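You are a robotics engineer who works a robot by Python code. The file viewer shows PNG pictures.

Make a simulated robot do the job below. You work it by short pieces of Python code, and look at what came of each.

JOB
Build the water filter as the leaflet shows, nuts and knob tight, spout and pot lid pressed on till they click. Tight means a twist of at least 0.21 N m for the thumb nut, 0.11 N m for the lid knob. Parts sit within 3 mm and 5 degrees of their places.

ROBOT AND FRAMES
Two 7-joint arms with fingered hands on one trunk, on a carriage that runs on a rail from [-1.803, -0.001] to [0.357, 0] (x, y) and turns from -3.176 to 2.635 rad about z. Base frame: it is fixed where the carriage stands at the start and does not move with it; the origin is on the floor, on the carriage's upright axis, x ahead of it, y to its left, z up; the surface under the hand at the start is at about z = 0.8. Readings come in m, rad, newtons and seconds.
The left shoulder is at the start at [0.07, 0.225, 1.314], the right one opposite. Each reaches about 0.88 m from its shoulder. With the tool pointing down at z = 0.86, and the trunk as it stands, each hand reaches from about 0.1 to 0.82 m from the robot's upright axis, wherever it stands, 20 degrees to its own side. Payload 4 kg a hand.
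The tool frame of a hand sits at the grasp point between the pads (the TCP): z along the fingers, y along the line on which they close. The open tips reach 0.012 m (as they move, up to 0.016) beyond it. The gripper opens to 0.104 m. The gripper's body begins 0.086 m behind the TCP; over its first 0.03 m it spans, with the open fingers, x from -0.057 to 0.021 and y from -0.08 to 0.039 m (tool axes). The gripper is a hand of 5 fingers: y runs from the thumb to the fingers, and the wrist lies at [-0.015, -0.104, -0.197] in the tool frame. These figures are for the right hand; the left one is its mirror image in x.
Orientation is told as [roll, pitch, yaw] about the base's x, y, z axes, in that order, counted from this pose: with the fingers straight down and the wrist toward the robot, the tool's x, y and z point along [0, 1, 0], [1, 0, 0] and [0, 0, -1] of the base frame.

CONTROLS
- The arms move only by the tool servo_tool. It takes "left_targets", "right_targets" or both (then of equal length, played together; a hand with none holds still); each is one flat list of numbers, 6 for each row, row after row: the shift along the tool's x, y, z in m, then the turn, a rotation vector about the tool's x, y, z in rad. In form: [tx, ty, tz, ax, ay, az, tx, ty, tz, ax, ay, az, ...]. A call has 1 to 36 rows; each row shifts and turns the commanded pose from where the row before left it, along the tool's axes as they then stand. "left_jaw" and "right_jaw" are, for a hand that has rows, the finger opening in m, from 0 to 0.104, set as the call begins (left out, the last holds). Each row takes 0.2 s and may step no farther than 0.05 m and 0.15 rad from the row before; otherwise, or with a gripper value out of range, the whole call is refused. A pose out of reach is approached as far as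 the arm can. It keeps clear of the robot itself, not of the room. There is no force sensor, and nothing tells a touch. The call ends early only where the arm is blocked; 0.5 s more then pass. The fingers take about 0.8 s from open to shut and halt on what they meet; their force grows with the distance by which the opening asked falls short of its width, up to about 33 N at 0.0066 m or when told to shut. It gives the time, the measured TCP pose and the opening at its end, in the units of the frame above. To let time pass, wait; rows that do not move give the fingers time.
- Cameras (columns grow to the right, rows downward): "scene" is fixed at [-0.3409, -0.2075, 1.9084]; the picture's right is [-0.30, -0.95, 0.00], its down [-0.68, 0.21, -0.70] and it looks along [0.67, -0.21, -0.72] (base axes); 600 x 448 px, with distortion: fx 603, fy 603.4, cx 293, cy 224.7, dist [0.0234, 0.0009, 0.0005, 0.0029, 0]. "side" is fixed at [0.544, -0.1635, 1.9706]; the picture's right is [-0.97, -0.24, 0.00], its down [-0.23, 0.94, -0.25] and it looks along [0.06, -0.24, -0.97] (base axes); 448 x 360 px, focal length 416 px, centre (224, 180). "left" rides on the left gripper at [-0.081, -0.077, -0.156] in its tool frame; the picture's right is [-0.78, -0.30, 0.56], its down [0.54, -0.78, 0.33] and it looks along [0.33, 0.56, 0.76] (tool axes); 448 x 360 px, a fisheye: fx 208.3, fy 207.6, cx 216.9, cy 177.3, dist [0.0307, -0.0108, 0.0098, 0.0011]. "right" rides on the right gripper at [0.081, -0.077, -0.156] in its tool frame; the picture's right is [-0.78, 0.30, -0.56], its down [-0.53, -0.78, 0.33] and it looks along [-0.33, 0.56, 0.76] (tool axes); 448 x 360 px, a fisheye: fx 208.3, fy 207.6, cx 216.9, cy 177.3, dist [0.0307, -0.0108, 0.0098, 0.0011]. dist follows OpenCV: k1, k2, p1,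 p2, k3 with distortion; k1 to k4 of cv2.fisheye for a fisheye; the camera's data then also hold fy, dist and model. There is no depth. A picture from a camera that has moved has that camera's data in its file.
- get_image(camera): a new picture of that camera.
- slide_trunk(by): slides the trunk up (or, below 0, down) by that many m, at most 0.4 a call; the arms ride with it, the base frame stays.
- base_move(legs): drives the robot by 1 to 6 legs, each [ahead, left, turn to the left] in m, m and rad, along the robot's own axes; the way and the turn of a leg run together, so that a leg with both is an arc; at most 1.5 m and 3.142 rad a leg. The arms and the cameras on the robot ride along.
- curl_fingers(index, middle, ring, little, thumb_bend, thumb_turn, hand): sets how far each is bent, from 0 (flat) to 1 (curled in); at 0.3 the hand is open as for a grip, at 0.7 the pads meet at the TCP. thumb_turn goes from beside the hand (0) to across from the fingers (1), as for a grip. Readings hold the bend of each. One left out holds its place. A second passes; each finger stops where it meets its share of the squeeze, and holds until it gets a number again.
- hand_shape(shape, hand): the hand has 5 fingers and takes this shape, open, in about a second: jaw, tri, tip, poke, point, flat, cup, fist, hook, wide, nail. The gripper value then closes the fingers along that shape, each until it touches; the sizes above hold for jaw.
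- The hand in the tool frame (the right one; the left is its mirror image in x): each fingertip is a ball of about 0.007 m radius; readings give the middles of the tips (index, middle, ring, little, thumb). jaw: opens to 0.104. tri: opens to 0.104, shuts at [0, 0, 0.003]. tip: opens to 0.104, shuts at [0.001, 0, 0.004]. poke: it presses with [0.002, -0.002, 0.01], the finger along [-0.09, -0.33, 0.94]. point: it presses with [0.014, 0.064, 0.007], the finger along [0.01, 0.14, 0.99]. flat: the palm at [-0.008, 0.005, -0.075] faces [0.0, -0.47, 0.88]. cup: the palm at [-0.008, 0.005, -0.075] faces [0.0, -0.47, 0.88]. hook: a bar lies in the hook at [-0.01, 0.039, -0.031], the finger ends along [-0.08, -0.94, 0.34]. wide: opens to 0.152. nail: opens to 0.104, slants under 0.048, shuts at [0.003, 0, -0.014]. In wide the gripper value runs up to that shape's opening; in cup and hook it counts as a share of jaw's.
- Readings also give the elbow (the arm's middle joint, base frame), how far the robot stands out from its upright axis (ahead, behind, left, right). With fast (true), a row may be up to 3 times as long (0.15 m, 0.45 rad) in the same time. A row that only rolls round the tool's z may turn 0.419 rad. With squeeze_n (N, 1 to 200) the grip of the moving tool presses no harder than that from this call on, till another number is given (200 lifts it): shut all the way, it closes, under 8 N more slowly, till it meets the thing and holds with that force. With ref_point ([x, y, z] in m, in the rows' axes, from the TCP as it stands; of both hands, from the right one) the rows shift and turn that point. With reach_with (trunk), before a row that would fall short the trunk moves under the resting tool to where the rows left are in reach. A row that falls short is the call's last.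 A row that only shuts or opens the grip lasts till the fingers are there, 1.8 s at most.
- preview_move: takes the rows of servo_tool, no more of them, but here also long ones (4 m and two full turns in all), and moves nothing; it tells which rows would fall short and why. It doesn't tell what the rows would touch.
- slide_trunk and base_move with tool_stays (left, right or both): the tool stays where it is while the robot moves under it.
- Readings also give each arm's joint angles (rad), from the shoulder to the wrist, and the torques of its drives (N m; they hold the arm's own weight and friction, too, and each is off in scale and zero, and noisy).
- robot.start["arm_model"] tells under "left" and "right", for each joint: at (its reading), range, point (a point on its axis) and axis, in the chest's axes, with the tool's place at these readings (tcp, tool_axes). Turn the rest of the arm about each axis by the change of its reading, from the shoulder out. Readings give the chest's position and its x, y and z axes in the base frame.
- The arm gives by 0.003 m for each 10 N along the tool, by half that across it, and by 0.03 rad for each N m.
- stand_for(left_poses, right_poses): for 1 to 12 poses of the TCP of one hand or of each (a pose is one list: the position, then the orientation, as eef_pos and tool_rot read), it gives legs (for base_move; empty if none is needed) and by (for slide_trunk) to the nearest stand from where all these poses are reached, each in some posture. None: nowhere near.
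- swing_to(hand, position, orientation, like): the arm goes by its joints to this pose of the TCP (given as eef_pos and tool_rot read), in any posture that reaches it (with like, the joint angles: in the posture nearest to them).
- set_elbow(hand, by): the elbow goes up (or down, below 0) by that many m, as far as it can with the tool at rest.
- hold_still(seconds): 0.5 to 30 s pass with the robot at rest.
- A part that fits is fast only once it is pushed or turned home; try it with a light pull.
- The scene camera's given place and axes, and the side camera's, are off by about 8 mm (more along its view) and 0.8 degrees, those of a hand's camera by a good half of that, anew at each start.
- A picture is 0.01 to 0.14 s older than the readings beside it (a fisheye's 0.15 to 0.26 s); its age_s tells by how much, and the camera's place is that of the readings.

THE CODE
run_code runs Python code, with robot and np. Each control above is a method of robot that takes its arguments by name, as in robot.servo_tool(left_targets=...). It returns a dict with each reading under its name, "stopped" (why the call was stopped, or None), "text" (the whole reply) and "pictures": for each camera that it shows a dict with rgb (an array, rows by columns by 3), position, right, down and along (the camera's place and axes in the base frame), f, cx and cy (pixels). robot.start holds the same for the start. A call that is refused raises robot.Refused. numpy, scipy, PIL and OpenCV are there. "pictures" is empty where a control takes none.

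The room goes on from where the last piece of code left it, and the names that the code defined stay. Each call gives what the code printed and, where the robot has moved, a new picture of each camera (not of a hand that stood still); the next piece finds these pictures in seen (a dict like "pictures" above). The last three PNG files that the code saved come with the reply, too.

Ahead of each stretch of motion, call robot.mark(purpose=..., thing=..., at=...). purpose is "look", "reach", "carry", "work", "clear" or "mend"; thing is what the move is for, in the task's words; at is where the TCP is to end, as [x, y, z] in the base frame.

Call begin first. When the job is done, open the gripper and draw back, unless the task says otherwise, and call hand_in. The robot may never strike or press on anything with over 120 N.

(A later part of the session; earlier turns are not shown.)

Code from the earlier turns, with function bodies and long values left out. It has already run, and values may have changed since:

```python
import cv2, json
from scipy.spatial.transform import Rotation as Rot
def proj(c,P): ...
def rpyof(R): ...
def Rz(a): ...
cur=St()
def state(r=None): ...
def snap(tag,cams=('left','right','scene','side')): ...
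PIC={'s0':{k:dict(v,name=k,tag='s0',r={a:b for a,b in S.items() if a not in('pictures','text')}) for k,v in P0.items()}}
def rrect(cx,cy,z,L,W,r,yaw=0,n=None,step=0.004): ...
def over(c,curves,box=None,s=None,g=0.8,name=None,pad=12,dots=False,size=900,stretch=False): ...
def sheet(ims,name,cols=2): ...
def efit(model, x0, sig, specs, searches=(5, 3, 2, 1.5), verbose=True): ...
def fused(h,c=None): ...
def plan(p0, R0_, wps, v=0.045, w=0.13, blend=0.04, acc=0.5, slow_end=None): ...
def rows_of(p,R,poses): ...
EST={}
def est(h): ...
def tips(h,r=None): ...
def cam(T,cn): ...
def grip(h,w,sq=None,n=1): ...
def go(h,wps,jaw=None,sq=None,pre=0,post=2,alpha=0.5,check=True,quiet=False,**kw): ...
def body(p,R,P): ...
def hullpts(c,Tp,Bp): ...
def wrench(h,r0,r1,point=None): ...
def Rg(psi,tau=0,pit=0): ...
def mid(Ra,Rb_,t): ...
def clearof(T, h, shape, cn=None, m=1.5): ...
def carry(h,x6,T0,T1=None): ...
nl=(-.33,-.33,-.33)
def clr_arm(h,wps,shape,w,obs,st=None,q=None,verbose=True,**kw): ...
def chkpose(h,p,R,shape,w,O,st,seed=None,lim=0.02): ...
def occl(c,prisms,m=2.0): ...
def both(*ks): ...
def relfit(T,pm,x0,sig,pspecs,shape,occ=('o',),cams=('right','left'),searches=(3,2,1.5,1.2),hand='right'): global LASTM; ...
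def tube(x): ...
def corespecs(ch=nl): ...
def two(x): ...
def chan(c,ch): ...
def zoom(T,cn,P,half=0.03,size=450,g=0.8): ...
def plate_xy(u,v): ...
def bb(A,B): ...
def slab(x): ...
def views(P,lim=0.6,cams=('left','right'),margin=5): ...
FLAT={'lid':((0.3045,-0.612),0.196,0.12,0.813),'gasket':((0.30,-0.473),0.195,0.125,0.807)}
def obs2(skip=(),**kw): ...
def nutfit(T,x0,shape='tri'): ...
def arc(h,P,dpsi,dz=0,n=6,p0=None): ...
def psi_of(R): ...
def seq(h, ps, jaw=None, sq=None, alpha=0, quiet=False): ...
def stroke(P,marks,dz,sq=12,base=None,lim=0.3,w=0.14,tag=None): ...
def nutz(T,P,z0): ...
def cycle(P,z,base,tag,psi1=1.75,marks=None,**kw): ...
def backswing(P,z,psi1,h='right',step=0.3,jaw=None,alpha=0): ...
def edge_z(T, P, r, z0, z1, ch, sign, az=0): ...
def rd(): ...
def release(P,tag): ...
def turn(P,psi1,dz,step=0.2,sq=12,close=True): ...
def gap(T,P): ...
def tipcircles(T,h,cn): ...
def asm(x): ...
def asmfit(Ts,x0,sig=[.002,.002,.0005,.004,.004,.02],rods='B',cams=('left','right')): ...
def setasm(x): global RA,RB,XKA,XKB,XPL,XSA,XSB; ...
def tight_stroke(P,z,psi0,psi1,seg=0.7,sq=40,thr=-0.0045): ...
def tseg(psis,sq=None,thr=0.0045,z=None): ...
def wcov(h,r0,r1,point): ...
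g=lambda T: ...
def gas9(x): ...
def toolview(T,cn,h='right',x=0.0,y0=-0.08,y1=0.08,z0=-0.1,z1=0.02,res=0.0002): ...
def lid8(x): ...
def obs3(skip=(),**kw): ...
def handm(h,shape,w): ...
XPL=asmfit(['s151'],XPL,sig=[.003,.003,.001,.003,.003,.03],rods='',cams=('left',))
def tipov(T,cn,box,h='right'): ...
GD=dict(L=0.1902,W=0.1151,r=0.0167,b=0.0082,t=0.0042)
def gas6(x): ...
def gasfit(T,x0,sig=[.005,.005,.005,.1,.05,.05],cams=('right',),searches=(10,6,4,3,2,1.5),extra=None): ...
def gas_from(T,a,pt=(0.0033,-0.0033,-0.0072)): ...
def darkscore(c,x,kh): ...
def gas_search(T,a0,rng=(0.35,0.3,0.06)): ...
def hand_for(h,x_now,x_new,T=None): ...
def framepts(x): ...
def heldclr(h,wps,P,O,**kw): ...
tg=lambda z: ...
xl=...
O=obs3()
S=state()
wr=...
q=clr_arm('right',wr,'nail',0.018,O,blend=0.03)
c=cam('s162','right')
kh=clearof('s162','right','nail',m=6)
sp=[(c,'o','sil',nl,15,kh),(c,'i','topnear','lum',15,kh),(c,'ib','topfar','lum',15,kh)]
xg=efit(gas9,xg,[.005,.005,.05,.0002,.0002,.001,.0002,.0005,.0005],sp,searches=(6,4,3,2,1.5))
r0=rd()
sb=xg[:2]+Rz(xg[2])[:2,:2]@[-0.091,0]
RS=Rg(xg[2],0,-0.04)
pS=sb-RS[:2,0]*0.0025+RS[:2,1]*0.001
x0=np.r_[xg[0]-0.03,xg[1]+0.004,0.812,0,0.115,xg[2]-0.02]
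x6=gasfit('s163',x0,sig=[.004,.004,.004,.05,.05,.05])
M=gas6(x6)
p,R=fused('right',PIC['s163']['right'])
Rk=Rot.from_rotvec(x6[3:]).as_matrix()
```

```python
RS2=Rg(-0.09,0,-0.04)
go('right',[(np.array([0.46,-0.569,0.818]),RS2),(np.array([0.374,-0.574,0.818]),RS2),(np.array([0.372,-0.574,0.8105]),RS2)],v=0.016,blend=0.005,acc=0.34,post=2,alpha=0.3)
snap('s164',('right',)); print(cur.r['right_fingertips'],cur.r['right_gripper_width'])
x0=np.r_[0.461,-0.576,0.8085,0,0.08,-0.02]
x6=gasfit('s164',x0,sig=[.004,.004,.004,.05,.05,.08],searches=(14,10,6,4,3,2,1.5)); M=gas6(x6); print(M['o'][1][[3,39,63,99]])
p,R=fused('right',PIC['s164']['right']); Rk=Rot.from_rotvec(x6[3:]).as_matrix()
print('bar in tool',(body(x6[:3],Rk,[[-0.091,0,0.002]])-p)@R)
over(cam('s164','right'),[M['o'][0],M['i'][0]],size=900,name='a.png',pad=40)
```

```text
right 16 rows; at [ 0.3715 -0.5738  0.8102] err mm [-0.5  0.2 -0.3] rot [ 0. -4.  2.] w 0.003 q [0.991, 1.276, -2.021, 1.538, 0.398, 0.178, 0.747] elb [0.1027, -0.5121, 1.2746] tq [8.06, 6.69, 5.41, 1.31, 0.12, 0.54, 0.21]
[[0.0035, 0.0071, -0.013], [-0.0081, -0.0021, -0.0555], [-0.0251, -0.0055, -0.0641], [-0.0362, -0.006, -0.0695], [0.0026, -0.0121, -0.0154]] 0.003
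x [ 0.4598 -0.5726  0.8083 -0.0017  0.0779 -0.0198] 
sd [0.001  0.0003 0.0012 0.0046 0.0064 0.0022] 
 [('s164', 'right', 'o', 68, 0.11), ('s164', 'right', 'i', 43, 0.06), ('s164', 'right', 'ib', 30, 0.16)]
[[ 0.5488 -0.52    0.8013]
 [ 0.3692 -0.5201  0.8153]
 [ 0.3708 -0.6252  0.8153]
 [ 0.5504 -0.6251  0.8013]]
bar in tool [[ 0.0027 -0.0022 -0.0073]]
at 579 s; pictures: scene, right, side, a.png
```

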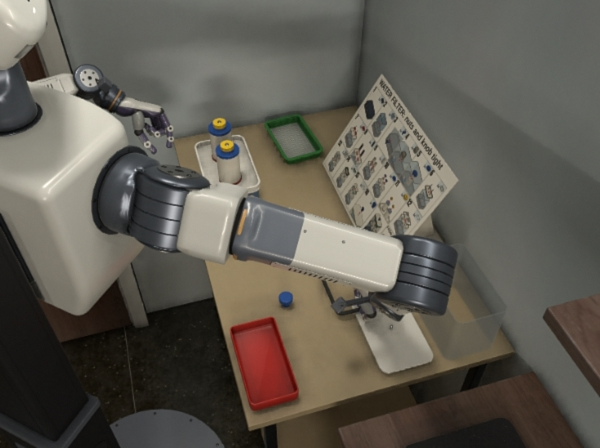

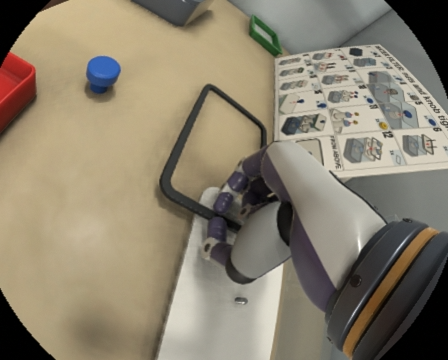

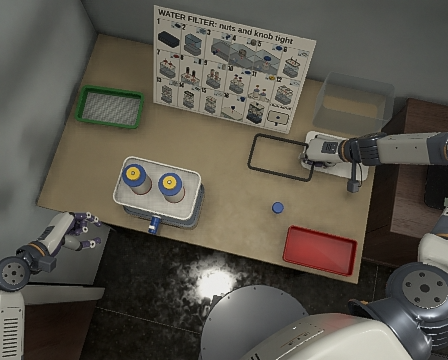

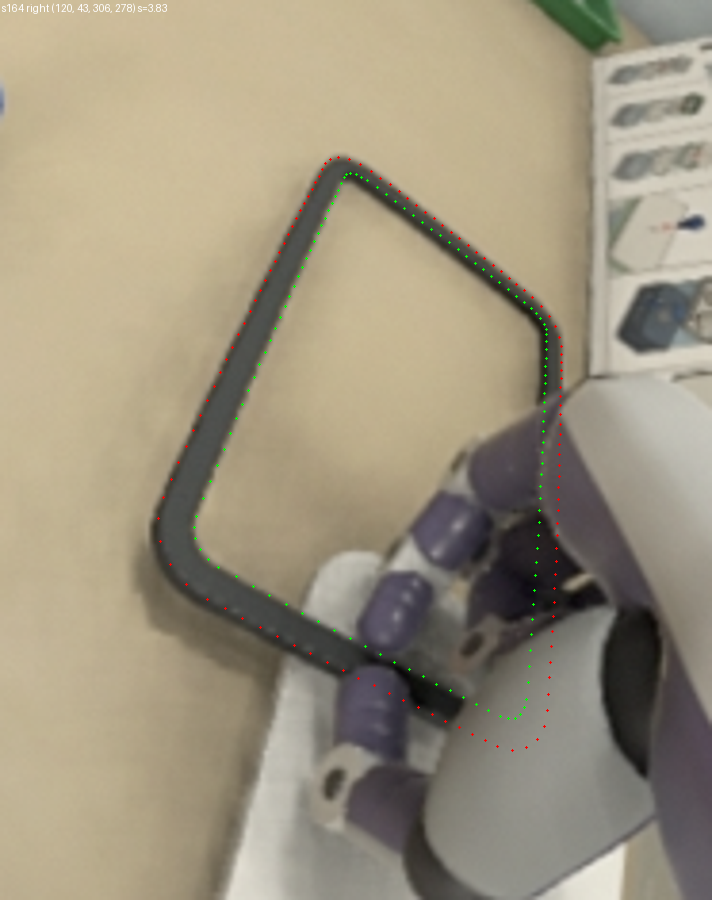

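```python
p,R=est('right'); RT=Rg(1.551,0,0.0)
wr=[(p+[0,0,0.02],R),(np.array([0.42,-0.545,0.855]),Rg(0.6)),(np.array([0.459,-0.519,0.85]),RT)]
clr_arm('right',wr,'nail',0.022,obs3(),blend=0.012)
robot.mark(purpose='mend', thing='gasket', at=[0.459,-0.519,0.814])
go('right',wr,jaw=0.022,pre=2,v=0.03,blend=0.012,post=0)
cur.r=robot.hand_shape(shape='tri',hand='right')
go('right',[(np.array([0.459,-0.519,0.834]),RT)],jaw=0.024,v=0.012,post=5)
snap('s165',('right','left','scene','side')); print(cur.r['right_fingertips'],cur.r['right_gripper_width'])
def gasfit(T,x0,sig=[.005,.005,.005,.1,.05,.05],cams=('right',),searches=(10,6,4,3,2,1.5),extra=None,thr=15):
    sp=[]
    for cn in cams:
        c=cam(T,cn); kh=clearof(T,'right',c['r']['right_shape'],cn=cn,m=5) if cn in('left','right') else (lambda P,q:np.ones(len(P),bool))
        if extra: kh=both(kh,extra(c))
        sp+=[(c,'o','sil',nl,thr,kh),(c,'i','topnear','lum',thr,kh),(c,'ib','topfar','lum',thr,kh)]
    return efit(gas6,x0,sig,sp,searches=searches)
x7=gasfit('s165',x6,sig=[.004,.004,.002,.03,.02,.05]); M=gas6(x7); print(M['o'][1][[3,39,63,99]])
Rk=Rot.from_rotvec(x7[3:]).as_matrix(); fb=body(x7[:3],Rk,[[0,0.0535,0.0021]])[0]; print('front bar',fb,tips('right')[[0,1,4]])
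sheet([over(cam('s165','right'),[M['o'][0],M['i'][0]],size=900,pad=30),zoom('s165','left',fb,half=0.08,size=900)],'a.png')
```

```text
right ikerr 0.000 qend [ 0.87  0.89 -1.38  1.28 -1.28  1.36  1.05] q6 max 1.36 q4 max 1.60 elb [ 0.21 -0.52  1.2 ] {'table': (0.024, 60, array([ 0.372, -0.574,  0.82 ])), 'lid': (0.012, 60, array([ 0.372, -0.574,  0.82 ]))}
right 17 rows; at [ 0.4603 -0.5207  0.8497] err mm [ 1.3 -1.7 -0.3] rot [-5. -1.  4.] w 0.022 q [1.323, 0.826, -2.166, 1.279, -0.799, 1.084, 0.876] elb [0.2604, -0.5461, 1.2761] tq [13.82, 0.89, 5.9, -0.16, 0.56, 0.56, 0.16]
right 8 rows; at [ 0.4589 -0.5186  0.834 ] err mm [-0.1  0.4 -0. ] rot [ 5. -4.  2.] w 0.0247 q [1.276, 0.803, -2.152, 1.227, -0.782, 1.082, 0.841] elb [0.266, -0.5445, 1.2624] tq [14.11, 2.06, 5.7, 0.5, 0.47, 0.53, 0.22]
[[0.0094, 0.0174, 0.0036], [-0.0094, 0.019, 0.0044], [-0.025, -0.0068, -0.0556], [-0.0359, -0.0077, -0.0623], [-0.0004, -0.0188, 0.0026]] 0.0247
x [ 0.4597 -0.5739  0.809  -0.0237  0.0596 -0.0254] 
sd [0.0001 0.0001 0.0002 0.0074 0.0028 0.0014] 
 [('s165', 'right', 'o', 92, 0.12), ('s165', 'right', 'i', 20, 0.2), ('s165', 'right', 'ib', 62, 0.09)]
[[ 0.549  -0.5219  0.8025]
 [ 0.3692 -0.5209  0.8132]
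 [ 0.3703 -0.6259  0.8156]
 [ 0.5501 -0.6269  0.8048]]
front bar [ 0.4611 -0.5204  0.8098] [[ 0.45   -0.501   0.831 ]
 [ 0.4689 -0.4997  0.8303]
 [ 0.4592 -0.5374  0.8318]]
at 587 s; pictures: scene, right, side, a.png
```

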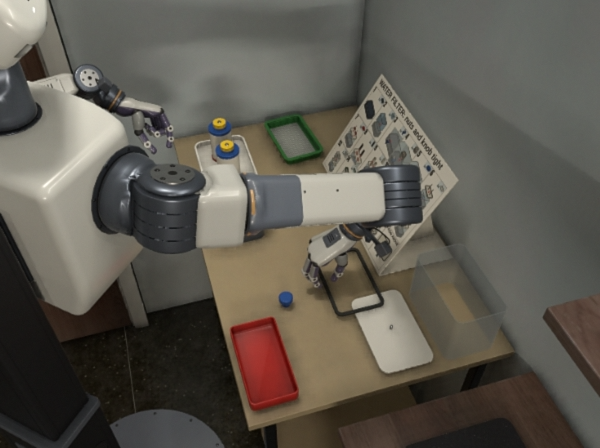

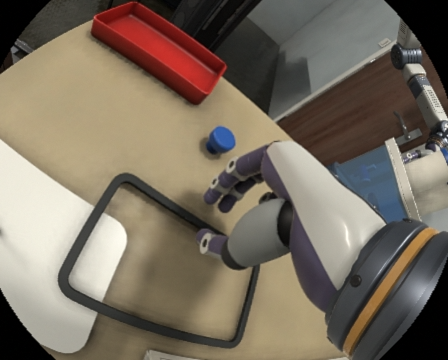

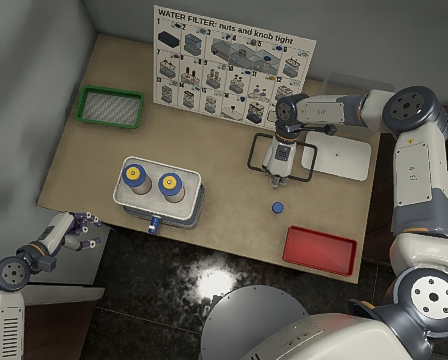

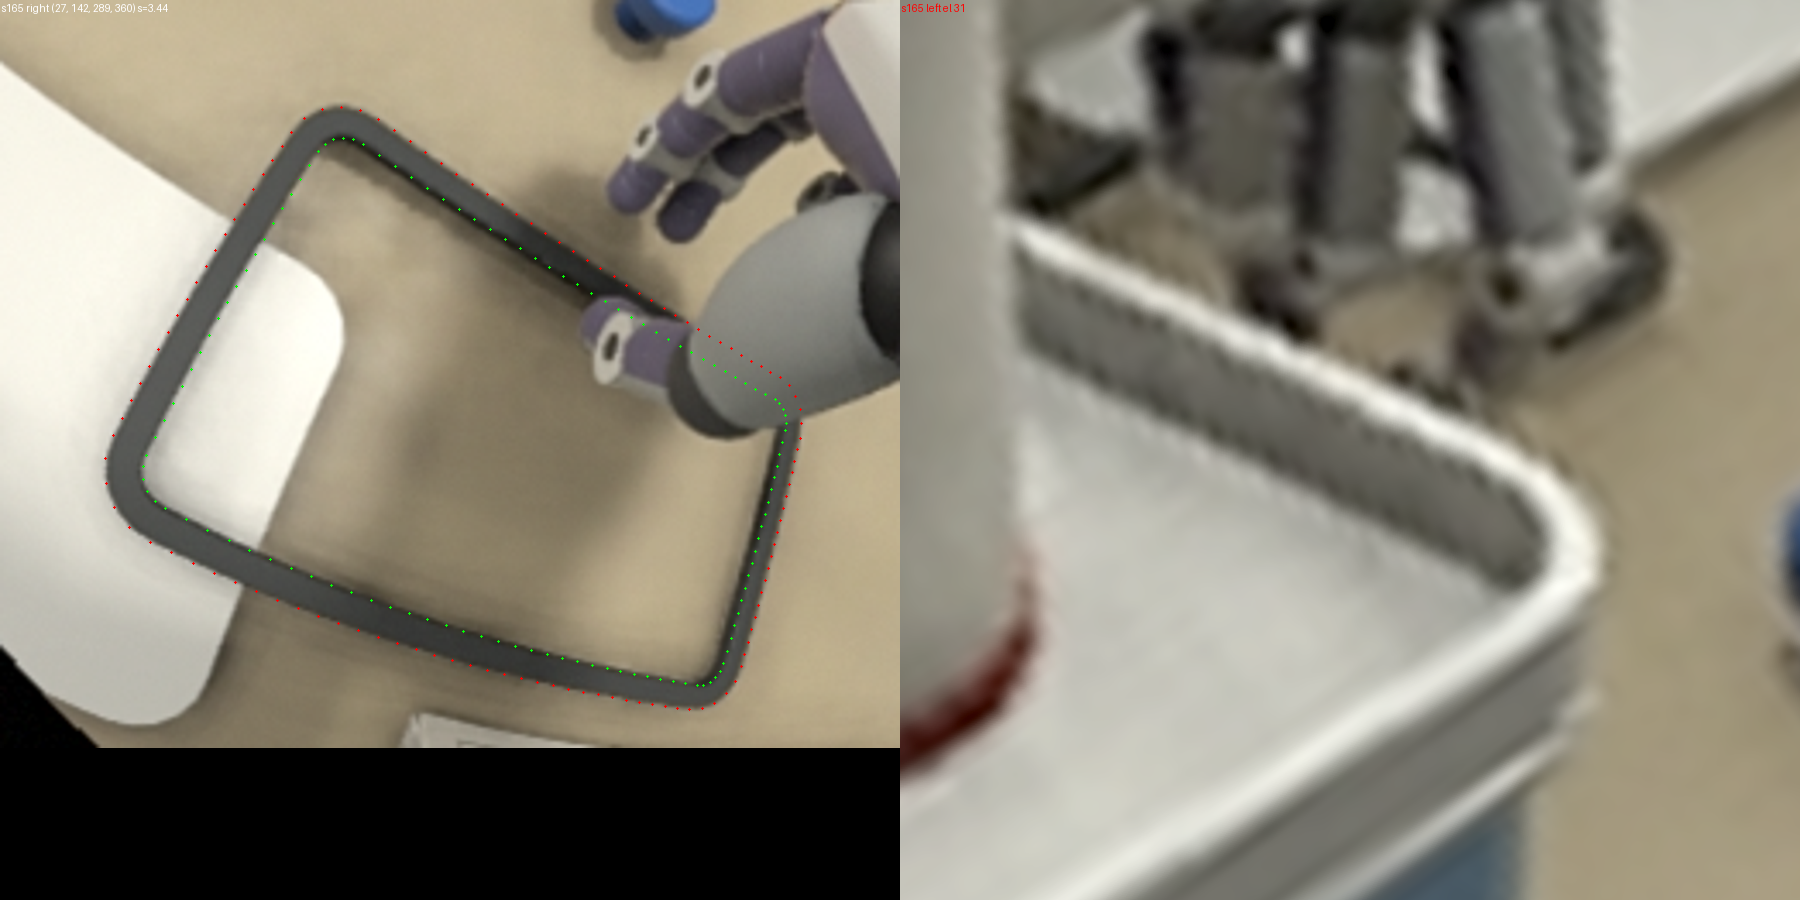

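```python
EST['right']=fused('right',PIC['s165']['right']); r0=rd()
RT=Rg(np.pi/2+x7[5],0.03,0.01); pT=np.r_[fb[0]+0.001,fb[1]+0.0003,0.8132]
go('right',[(pT+[0,0,0.008],RT),(pT,RT)],v=0.007,blend=0,alpha=0,post=1); print(wrench('right',r0,cur.r))
grip('right',0.0,sq=12,n=2)
robot.mark(purpose='carry', thing='gasket', at=[0.755,-0.311,0.989])
go('right',[(pT+[0,0,0.035],RT)],v=0.01,post=4,alpha=0.3)
snap('s166',('right','left')); print(cur.r['right_fingertips'],cur.r['right_gripper_width'])
x8=gasfit('s166',x7+[0,0,0.035,0.02,0,0],sig=[.003,.003,.004,.1,.1,.05],searches=(10,8,6,4,3,2,1.5)); M=gas6(x8); print(M['o'][1][[3,39,63,99]])
p,R=fused('right',PIC['s166']['right']); Rk=Rot.from_rotvec(x8[3:]).as_matrix()
print('bar in tool',(body(x8[:3],Rk,[[0,0.0535,0.002]])-p)@R)
over(cam('s166','right'),[M['o'][0],M['i'][0]],size=900,pad=30,name='a.png')
```

```text
right 6 rows; at [ 0.463  -0.5207  0.8132] err mm [ 0.9 -0.6  0. ] rot [-3.  0. -1.] w 0.0251 q [1.23, 0.744, -2.152, 1.145, -0.78, 1.079, 0.85] elb [0.2827, -0.5352, 1.2508] tq [14.56, 1.85, 5.57, -0.29, 0.42, 0.49, 0.18]
[ 0.1  -1.29  0.02  0.15  0.01  0.03]
right grip w 0.0034 tips [[0.0091, 0.0061, 0.0043], [-0.0095, 0.0073, 0.0024], [-0.0247, -0.0057, -0.0613], [-0.0358, -0.0066, -0.0679], [-0.0003, -0.0111, 0.0029]] bend [0.69, 0.7, 1.0, 1.0, 0.67, 1.0] pos [0.4628, -0.5208, 0.8128] None
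right 9 rows; at [ 0.462  -0.5216  0.8478] err mm [-0.1 -1.5 -0.4] rot [-3.  0. -2.] w 0.004 q [1.318, 0.803, -2.164, 1.257, -0.81, 1.096, 0.913] elb [0.2662, -0.542, 1.2688] tq [14.14, 1.09, 5.81, -0.02, 0.51, 0.51, 0.21]
[[0.0079, 0.0062, 0.0033], [-0.0095, 0.0073, 0.0024], [-0.0243, -0.0049, -0.0649], [-0.0372, -0.0063, -0.0699], [-0.0003, -0.0111, 0.0029]] 0.004
x [ 0.4602 -0.5776  0.8439 -0.0242  0.0603 -0.0156] 
sd [0.0001 0.0001 0.0002 0.0067 0.0027 0.0014] 
 [('s166', 'right', 'o', 88, 0.15), ('s166', 'right', 'i', 0, None), ('s166', 'right', 'ib', 94, 0.16)]
[[ 0.5491 -0.5247  0.8373]
 [ 0.3692 -0.5255  0.8482]
 [ 0.3714 -0.6305  0.8506]
 [ 0.5512 -0.6298  0.8397]]
bar in tool [[ 0.0007 -0.0025  0.0033]]
at 593 s; pictures: scene, right, side, a.png
```

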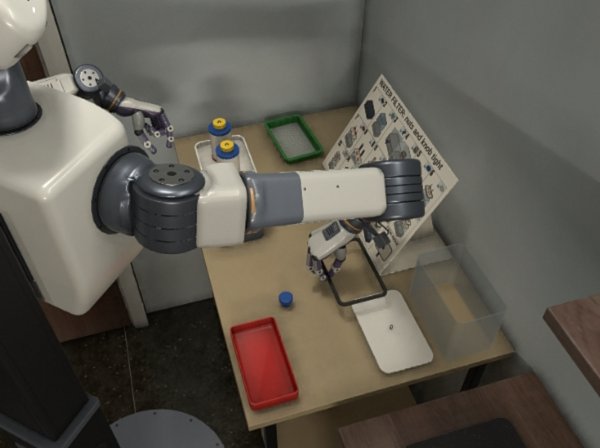

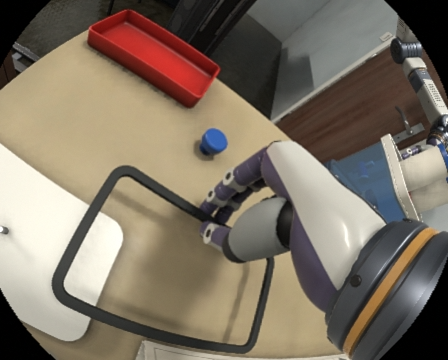

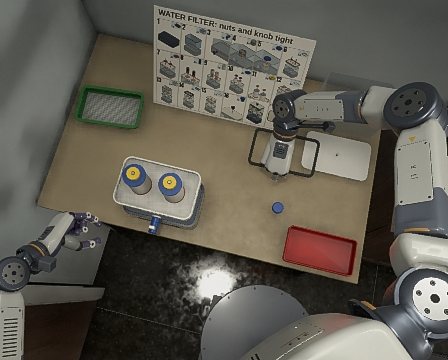

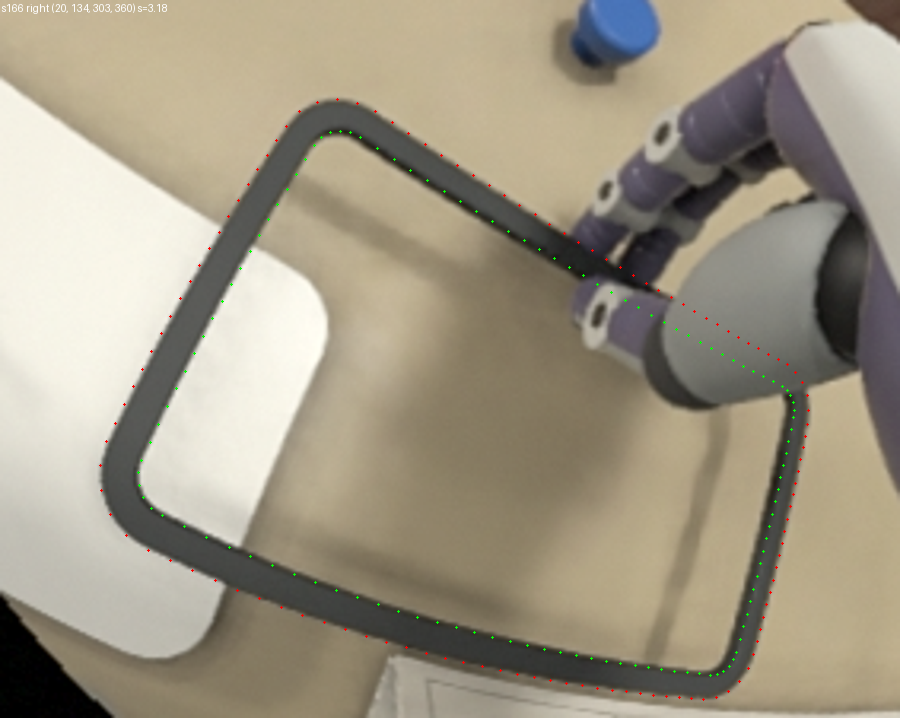

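```python
XG=x8.copy()
tg=lambda z,rx=0.04:np.r_[XPL[:2],z,rx,0.02,XPL[5]]
pA,RA_=hand_for('right',XG,tg(1.095),'s166'); pB,RB_=hand_for('right',XG,tg(0.997),'s166'); pF,RF_=hand_for('right',XG,tg(0.9815),'s166')
print(pA,pB,pF,rpyof(RA_))
O=obs3(); p,R=est('right')
wr=[(p+[0.01,0.02,0.06],R),(np.array([0.535,-0.38,1.09]),mid(R,RA_,0.7)),(pA+[-0.08,-0.01,0.003],RA_),(pA,RA_),(pB,RB_)]
q=clr_arm('right',wr,'tri',0.004,O,blend=0.015); heldclr('right',wr,framepts(XG),O,blend=0.015)
print(chkpose('right',pF,RF_,'tri',0.004,O,state(),seed=q))
rows=rows_of(p,R,plan(p,R,wr+[(pF,RF_)],v=0.04,blend=0.015)); print(robot.preview_move(right_targets=rows)['text'][:600]); print(robot.start['arm_model']['right']['range'])
```

```text
[ 0.7555 -0.3076  1.1028] [ 0.7555 -0.3076  1.0048] [ 0.7555 -0.3076  0.9893] [-0.0092 -0.0541  1.554 ]
right ikerr 0.000 qend [ 1.31  0.2  -1.6   1.15 -1.06  1.28  1.62] q6 max 1.39 q4 max 1.91 elb [ 0.46 -0.47  1.26] {'asm': (0.018, 8, array([ 0.756, -0.308,  1.005])), 'floor': (0.03, 60, array([ 0.756, -0.308,  1.005])), 'rodA': (0.029, 39, array([ 0.756, -0.308,  1.005])), 'rodB': (0.027, 69, array([ 0.756, -0.308,  1.005])), 'stA': (0.012, 35, array([ 0.756, -0.308,  1.005])), 'stB': (0.009, 67, array([ 0.756, -0.308,  1.005])), 'nA': (0.021, 69, array([ 0.756, -0.308,  1.005])), 'nB': (0.016, 69, array([ 0.756, -0.308,  1.005]))}
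held {'asm': (0.016, array([ 0.756, -0.308,  1.005])), 'floor': (0.028, array([ 0.756, -0.308,  1.005])), 'rodA': (0.027, array([ 0.71 , -0.313,  1.105])), 'rodB': (0.022, array([ 0.608, -0.347,  1.098])), 'stA': (0.017, array([ 0.756, -0.308,  1.059])), 'stB': (0.017, array([ 0.756, -0.308,  1.049])), 'nA': (0.026, array([ 0.72 , -0.312,  1.104])), 'nB': (0.021, array([ 0.599, -0.351,  1.097]))}
('ik 0.000', array([ 1.28,  0.19, -1.6 ,  1.12, -1.08,  1.27,  1.6 ]), array([ 0.46, -0.47,  1.25]), {'asm': (0.003, 8), 'floor': (0.014, 60), 'rodA': (0.016, 39), 'stA': (0.009, 67), 'stB': (0.005, 69), 'nA': (0.01, 39), 'nB': (0.013, 70)})
every row is in reach
right fingertips at the last pose, as now bent (base frame): [[0.748, -0.3, 0.985], [0.765, -0.301, 0.986], [0.781, -0.317, 1.054], [0.792, -0.318, 1.059], [0.756, -0.319, 0.985]]
[[-1.15192, 2.96706], [-0.40143, 2.56563], [-2.56563, 2.56563], [0.03491, 2.51327], [-2.86234, 2.86234], [-2.00713, 2.00713], [-3.00197, 3.00197]]
at 593 s; pictures: scene, side
```

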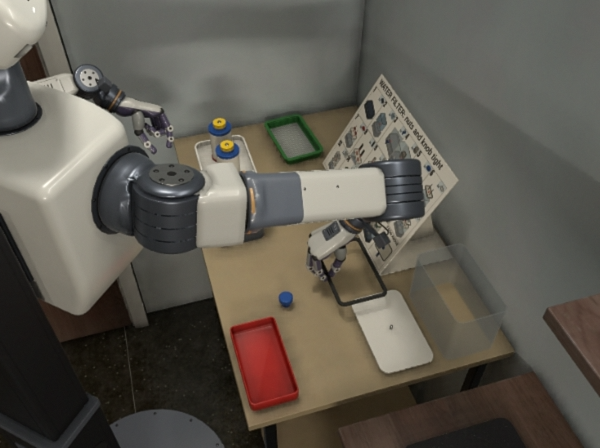

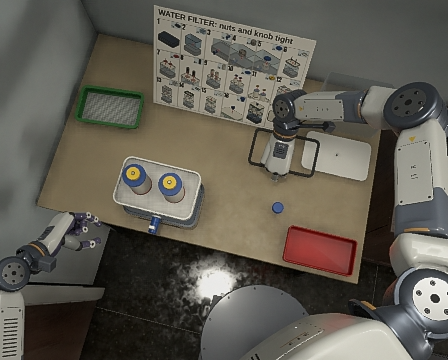

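```python
go('right',wr[:4],v=0.035,blend=0.025,acc=0.25,post=2)
snap('s167',('right','left'))
xc=carry('right',XG,'s166','s167')
x9=gasfit('s167',xc,sig=[.002,.002,.003,.05,.05,.03],searches=(5,4,3,2,1.5),cams=('right','left'))
M=gas6(x9); print(cur.r['right_fingertips'],cur.r['right_gripper_width'],xc)
sheet([over(cam('s167','right'),[M['o'][0],M['i'][0]],size=900),over(cam('s167','left'),[M['o'][0],M['o'][1]],size=900,pad=50)],'a.png')
```

```text
right 21 rows; at [ 0.7541 -0.3082  1.1035] err mm [-1.4 -0.6  0.7] rot [-7.  4. -1.] w 0.0044 q [1.662, 0.222, -1.873, 1.264, -0.681, 1.208, 1.623] elb [0.4626, -0.4817, 1.3705] tq [19.35, -0.15, 7.98, -0.72, 0.67, -0.08, 0.22]
x [ 0.7546 -0.3643  1.094   0.0258  0.0289  0.0174] 
sd [0.0001 0.0001 0.0001 0.0021 0.0017 0.0014] 
 [('s167', 'right', 'o', 72, 0.14), ('s167', 'right', 'i', 15, 0.21), ('s167', 'right', 'ib', 57, 0.2), ('s167', 'left', 'o', 78, 0.14), ('s167', 'left', 'i', 36, 0.94), ('s167', 'left', 'ib', 29, 0.83)]
[[0.0086, 0.0062, 0.0037], [-0.0095, 0.0073, 0.0024], [-0.0243, -0.0049, -0.0649], [-0.0361, -0.0051, -0.0703], [-0.0005, -0.0103, 0.0025]] 0.0044 [ 0.753  -0.3639  1.0963  0.0351  0.0238 -0.0062]
at 597 s; pictures: scene, right, side, a.png
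```

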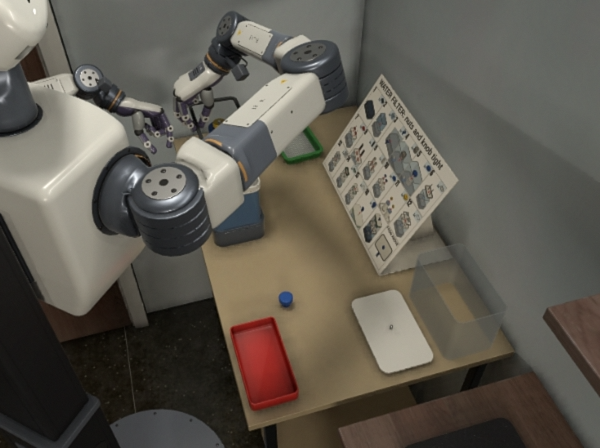

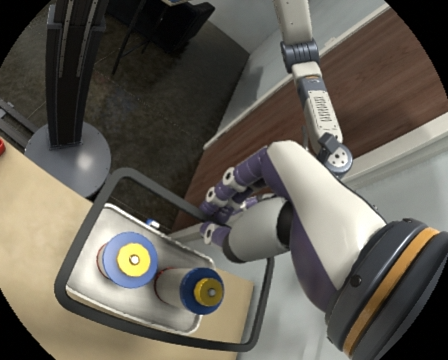

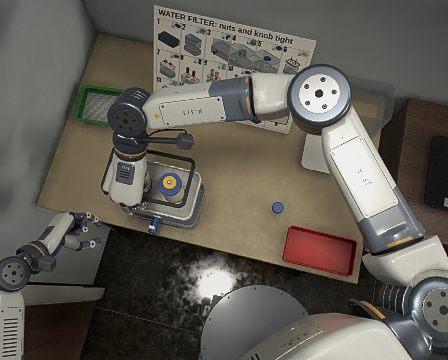

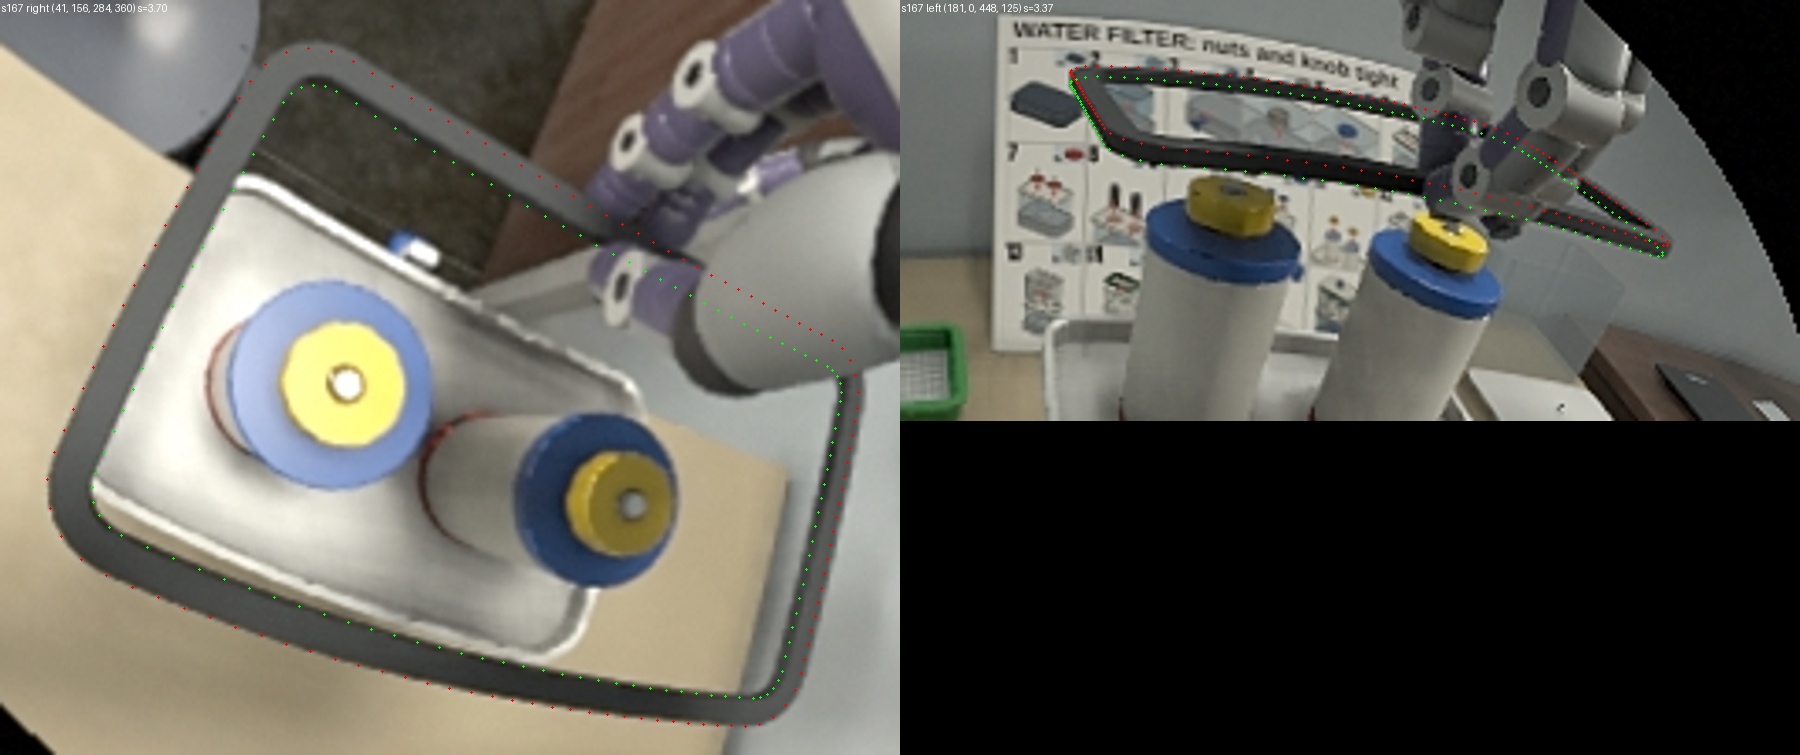

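```python
x9r=gasfit('s167',x9,sig=[.002,.002,.003,.05,.05,.03],searches=(3,2,1.5),cams=('right',))
XG=0.5*(x9+x9r)
pB,RB_=hand_for('right',XG,tg(0.9915),'s167'); print(pB)
p,R=est('right')
go('right',[(np.r_[pB[:2],p[2]-0.02],RB_),(pB,RB_)],v=0.018,blend=0.01,post=3,slow_end=0.25)
snap('s168',('right','left'))
xc=carry('right',XG,'s167','s168'); print(xc)
M=gas6(xc); W=asm(XPL)
sheet([over(cam('s168','right'),[M['o'][0],W['wo'][0]],size=1000,pad=20),over(cam('s168','left'),[M['o'][0],W['wo'][0]],size=1000,pad=20)],'a.png')
```

```text
x [ 0.7544 -0.3644  1.0939  0.0383  0.0052  0.0218] 
sd [0.0001 0.0002 0.0009 0.0072 0.0112 0.0025] 
 [('s167', 'right', 'o', 73, 0.1), ('s167', 'right', 'i', 0, None), ('s167', 'right', 'ib', 72, 0.08)]
[ 0.7561 -0.308   1.0012]
right 11 rows; at [ 0.7573 -0.3078  1.0007] err mm [ 1.2  0.2 -0.4] rot [ 1. -6.  3.] w 0.0041 q [1.478, 0.182, -1.916, 1.154, -0.738, 1.115, 1.513] elb [0.47, -0.4724, 1.3068] tq [18.92, -1.23, 7.67, 0.06, 0.71, 0.08, 0.26]
[ 0.7565 -0.3639  0.9904  0.0445  0.0124 -0.0025]
at 599 s; pictures: scene, right, side, a.png
```

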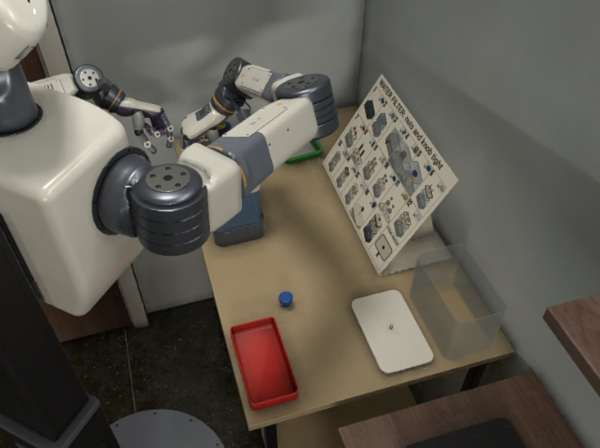

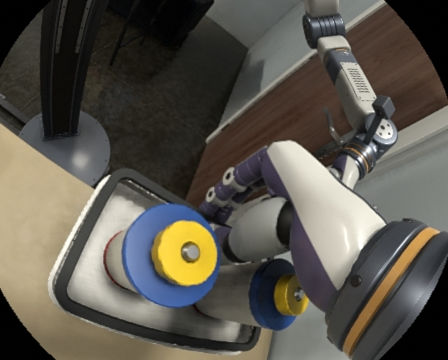

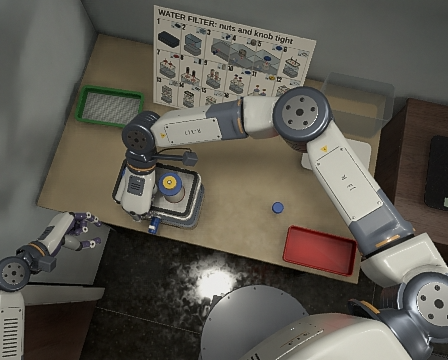

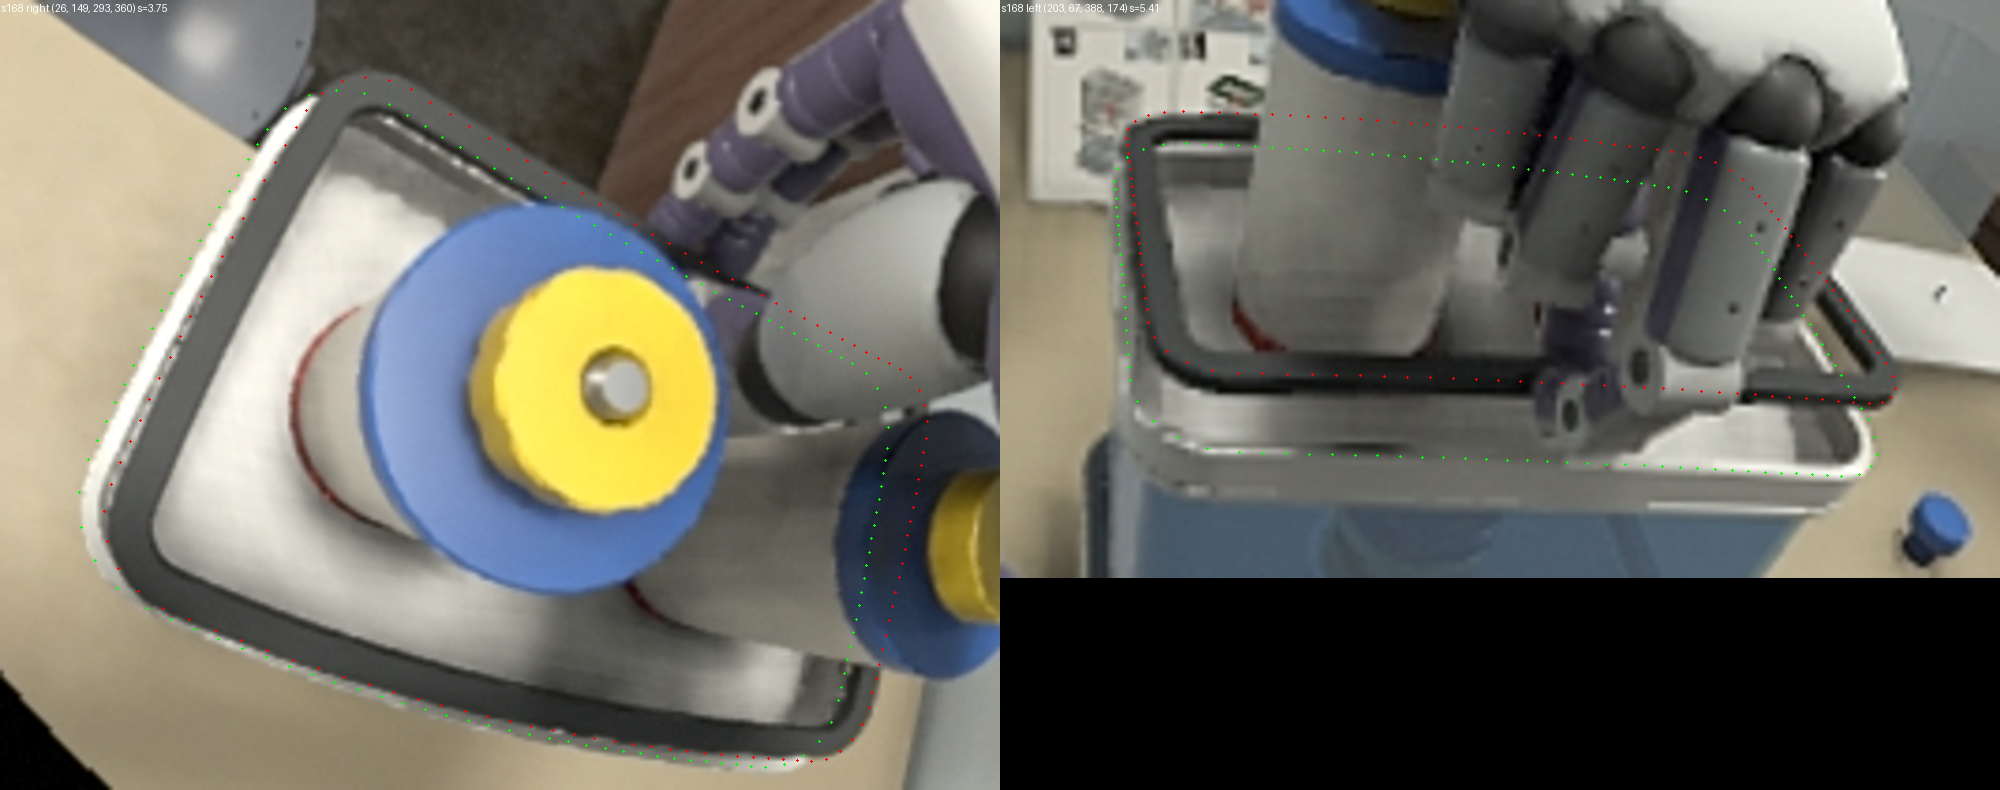

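```python
def relfit2(T,pm,x0,sig,specf,cams=('right','left'),searches=(4,3,2,1.5,1.2),wm=None,csig=(0.001,0.003),verbose=True):
    W=wm or asm(XPL); n=len(x0); C={cn:cam(T,cn) for cn in cams}
    def model(x):
        M={**W,**pm(x[:n])}; out={}
        for i,cn in enumerate(cams):
            d=x[n+6*i:n+6*i+6]; Rd=Rot.from_rotvec(d[3:]).as_matrix(); c0=C[cn]['position']
            for k,(a,b) in M.items(): out[k+'@'+cn]=((a-c0)@Rd.T+c0+d[:3],(b-c0)@Rd.T+c0+d[:3])
        return out
    sp=[]
    for cn in cams:
        c=C[cn]; r=c['r']
        kh=both(clearof(T,'right',r['right_shape'],cn=cn,m=3),clearof(T,'left',r['left_shape'],cn=cn,m=3)) if cn in('left','right') else (lambda P,q:np.ones(len(P),bool))
        for s_ in specf(c,kh): sp.append((c,s_[0]+'@'+cn)+tuple(s_[1:]))
    x=efit(model,np.r_[x0,np.zeros(6*len(cams))],np.r_[sig,np.tile([csig[0]]*3+[csig[1]]*3,len(cams))],sp,searches=searches,verbose=verbose)
    global LASTM; LASTM=model(x)
    return x[:n]
def notbehind(c,prisms,m=2.0):
    hs=[(np.float32(hullpts(c,*p_)),np.linalg.norm(np.vstack(p_).mean(0)[:2]-c['position'][:2]),np.vstack(p_)) for p_ in prisms]
    def k(P,q):
        ok=np.ones(len(P),bool)
        for h_,d_,V in hs:
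            ins=np.array([cv2.pointPolygonTest(h_,(float(a),float(b)),True)>-m for a,b in q]) if len(q) else np.zeros(0,bool)
            ok&=~ins
        return ok
    return k
def offband(c,P0,wpx):
    # keep points whose pixels lie away from the given curve
    Q=proj(c,P0); Q=np.vstack([Q+(np.roll(Q,-1,0)-Q)*t for t in (0,.25,.5,.75)])
    return lambda P,q:np.linalg.norm(q[:,None]-Q[None],axis=2).min(1)>wpx
def gspec(x):
    W=asm(XPL); R=Rot.from_rotvec(x[3:6]).as_matrix(); mid_=body(x[:3],R,rrect(0,0,0.002,GD['L']-0.008,GD['W']-0.008,0.0127))
    def f(c,kh):
        ks=occl(c,[W[k] for k in('sA','sB','kA','kB')],2); wpx=0.0052/np.linalg.norm(c['position']-x[:3])*208+0.8
        kg=offband(c,mid_,wpx if c['name']=='right' else 4.0); k1=both(kh,ks)
        return [('o','sil',nl,12,k1),('i','topnear','lum',12,k1),('ib','topfar','lum',12,k1),('wo','top','lum',8,both(k1,kg)),('wi','topfar',nl,6,both(k1,kg)),('wf','topfar','lum',6,both(k1,kg)),('wA','sil',(1,-1,0),10,both(kh,kg,occl(c,[W['kB'],W['kA']],2))),('wB','sil',(1,-1,0),10,both(kh,kg,occl(c,[W['kB'],W['kA'],W['sA']],2)))]
    return f
xr=relfit2('s168',gas6,xc,[.002,.002,.002,.02,.02,.02],gspec(xc))
print('rel',np.round(1000*(xr[:3]-XPL[:3]),1),xr[3:]-XPL[3:])
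sheet([over(cam('s168',cn),[LASTM['o@'+cn][0],LASTM['wo@'+cn][0],LASTM['wi@'+cn][0]],size=1000,pad=20) for cn in('right','left')],'a.png')
```

```text
x [ 0.756  -0.363   0.9925  0.0461  0.0308  0.006   0.001  -0.0004  0.0006  0.0003  0.     -0.0015  0.0008  0.0005 -0.0003  0.0004 -0.0019  0.001 ] 
sd [0.0002 0.0003 0.0003 0.0043 0.003  0.0026 0.0004 0.0005 0.0004 0.0025 0.0022 0.0023 0.0006 0.0005 0.0006 0.002  0.0019 0.002 ] 
 [('s168', 'right', 'o@right', 63, 0.33), ('s168', 'right', 'i@right', 19, 0.1), ('s168', 'right', 'ib@right', 54, 0.15), ('s168', 'right', 'wo@right', 34, 0.31), ('s168', 'right', 'wi@right', 12, 0.63), ('s168', 'right', 'wf@right', 12, 0.35), ('s168', 'right', 'wA@right', 0, None), ('s168', 'right', 'wB@right', 12, 0.22), ('s168', 'left', 'o@left', 58, 0.14), ('s168', 'left', 'i@left', 29, 0.17), ('s168', 'left', 'ib@left', 13, 0.08), ('s168', 'left', 'wo@left', 32, 0.13), ('s168', 'left', 'wi@left', 8, 0.04), ('s168', 'left', 'wf@left', 10, 0.09), ('s168', 'left', 'wA@left', 1, 0.18), ('s168', 'left', 'wB@left', 0, None)]
rel [ 1.7  1.4 36.2] [0.0463 0.0333 0.0119]
at 599 s; pictures: a.png
```

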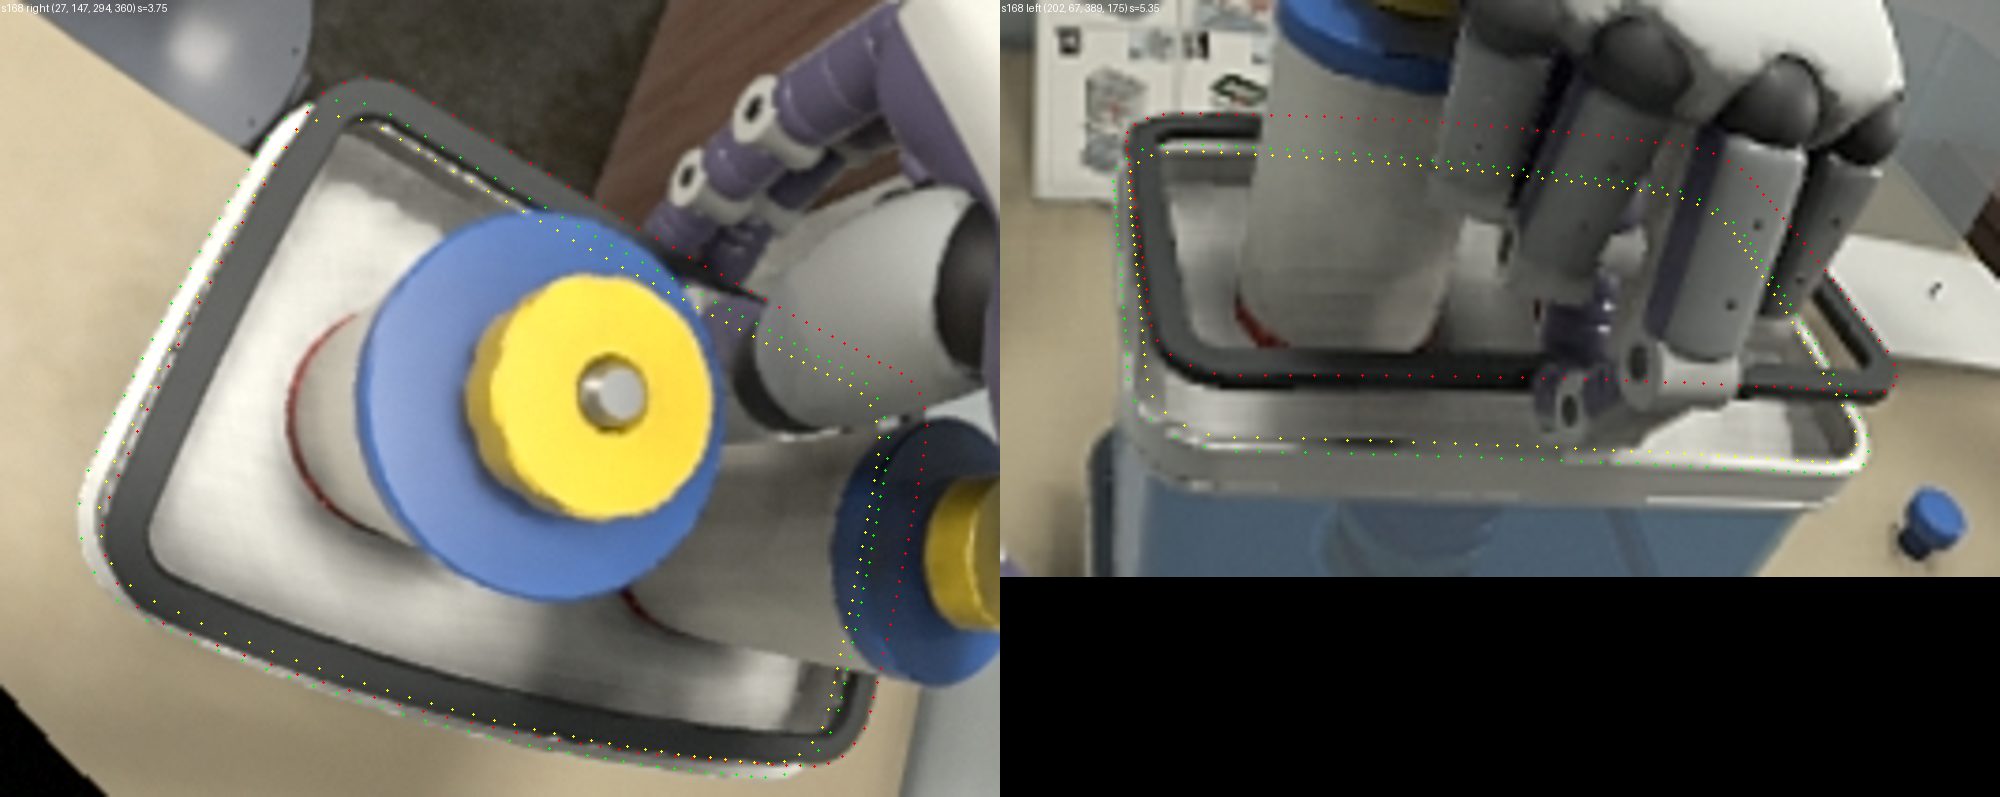

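```python
tg2=lambda z,rx=0.075,d=(0,0):np.r_[XPL[:2]+np.array(d),z,rx,0.005,XPL[5]]
pB,RB_=hand_for('right',xr,tg2(0.9835),'s168'); print(pB,chkpose('right',pB-[0,0,0.004],RB_,'tri',0.012,obs3(),state()))
r0=rd()
go('right',[(pB,RB_)],v=0.005,blend=0,post=3,alpha=0.3)
snap('s169',('right','left'))
xc=carry('right',xr,'s168','s169'); print(xc,wrench('right',r0,cur.r))
xr=relfit2('s169',gas6,xc,[.002,.002,.002,.02,.02,.02],gspec(xc),searches=(3,2,1.5,1.2))
print('rel',np.round(1000*(xr[:3]-XPL[:3]),1),xr[3:]-XPL[3:])
sheet([over(cam('s169',cn),[LASTM['o@'+cn][0][::4],LASTM['wo@'+cn][0][::4]],size=1000,pad=20) for cn in('right','left')],'a.png')
```

```text
[ 0.7555 -0.3095  0.9936] ('ik 0.000', array([ 1.4 ,  0.21, -1.82,  1.15, -0.82,  1.13,  1.52]), array([ 0.46, -0.48,  1.28]), {'asm': (0.005, 8), 'floor': (0.014, 60), 'rodA': (0.013, 39), 'rodB': (0.018, 70), 'stA': (0.006, 35), 'stB': (0.0, 69), 'nA': (0.008, 39), 'nB': (0.007, 70)})
right 6 rows; at [ 0.7553 -0.3099  0.9936] err mm [-0.2 -0.4  0.1] rot [ 0.  6. -2.] w 0.004 q [1.452, 0.201, -1.906, 1.155, -0.73, 1.096, 1.489] elb [0.4642, -0.4743, 1.2971] tq [18.73, -1.52, 7.75, 0.37, 0.71, 0.12, 0.2]
[ 0.7532 -0.3648  0.9838  0.0747  0.0135 -0.0095] [-0.12  0.54 -0.09 -0.04 -0.04  0.06]
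x [ 0.7538 -0.3633  0.9837  0.0816  0.0099 -0.0183 -0.0001 -0.0017  0.0005 -0.0021  0.0006 -0.0012  0.0009  0.0005 -0.0002 -0.0004 -0.0028  0.0003] 
sd [0.0001 0.0002 0.0004 0.0053 0.0031 0.0026 0.0004 0.0005 0.0005 0.0026 0.0023 0.002  0.0006 0.0005 0.0006 0.0022 0.0019 0.002 ] 
 [('s169', 'right', 'o@right', 62, 0.32), ('s169', 'right', 'i@right', 18, 0.15), ('s169', 'right', 'ib@right', 44, 0.11), ('s169', 'right', 'wo@right', 43, 0.13), ('s169', 'right', 'wi@right', 17, 0.48), ('s169', 'right', 'wf@right', 3, 0.62), ('s169', 'right', 'wA@right', 0, None), ('s169', 'right', 'wB@right', 14, 0.68), ('s169', 'left', 'o@left', 53, 0.31), ('s169', 'left', 'i@left', 27, 0.15), ('s169', 'left', 'ib@left', 5, 0.07), ('s169', 'left', 'wo@left', 49, 0.16), ('s169', 'left', 'wi@left', 6, 0.11), ('s169', 'left', 'wf@left', 8, 0.11), ('s169', 'left', 'wA@left', 0, None), ('s169', 'left', 'wB@left', 0, None)]
rel [-0.6  1.1 27.4] [ 0.0817  0.0124 -0.0124]
at 601 s; pictures: scene, right, side, a.png
```

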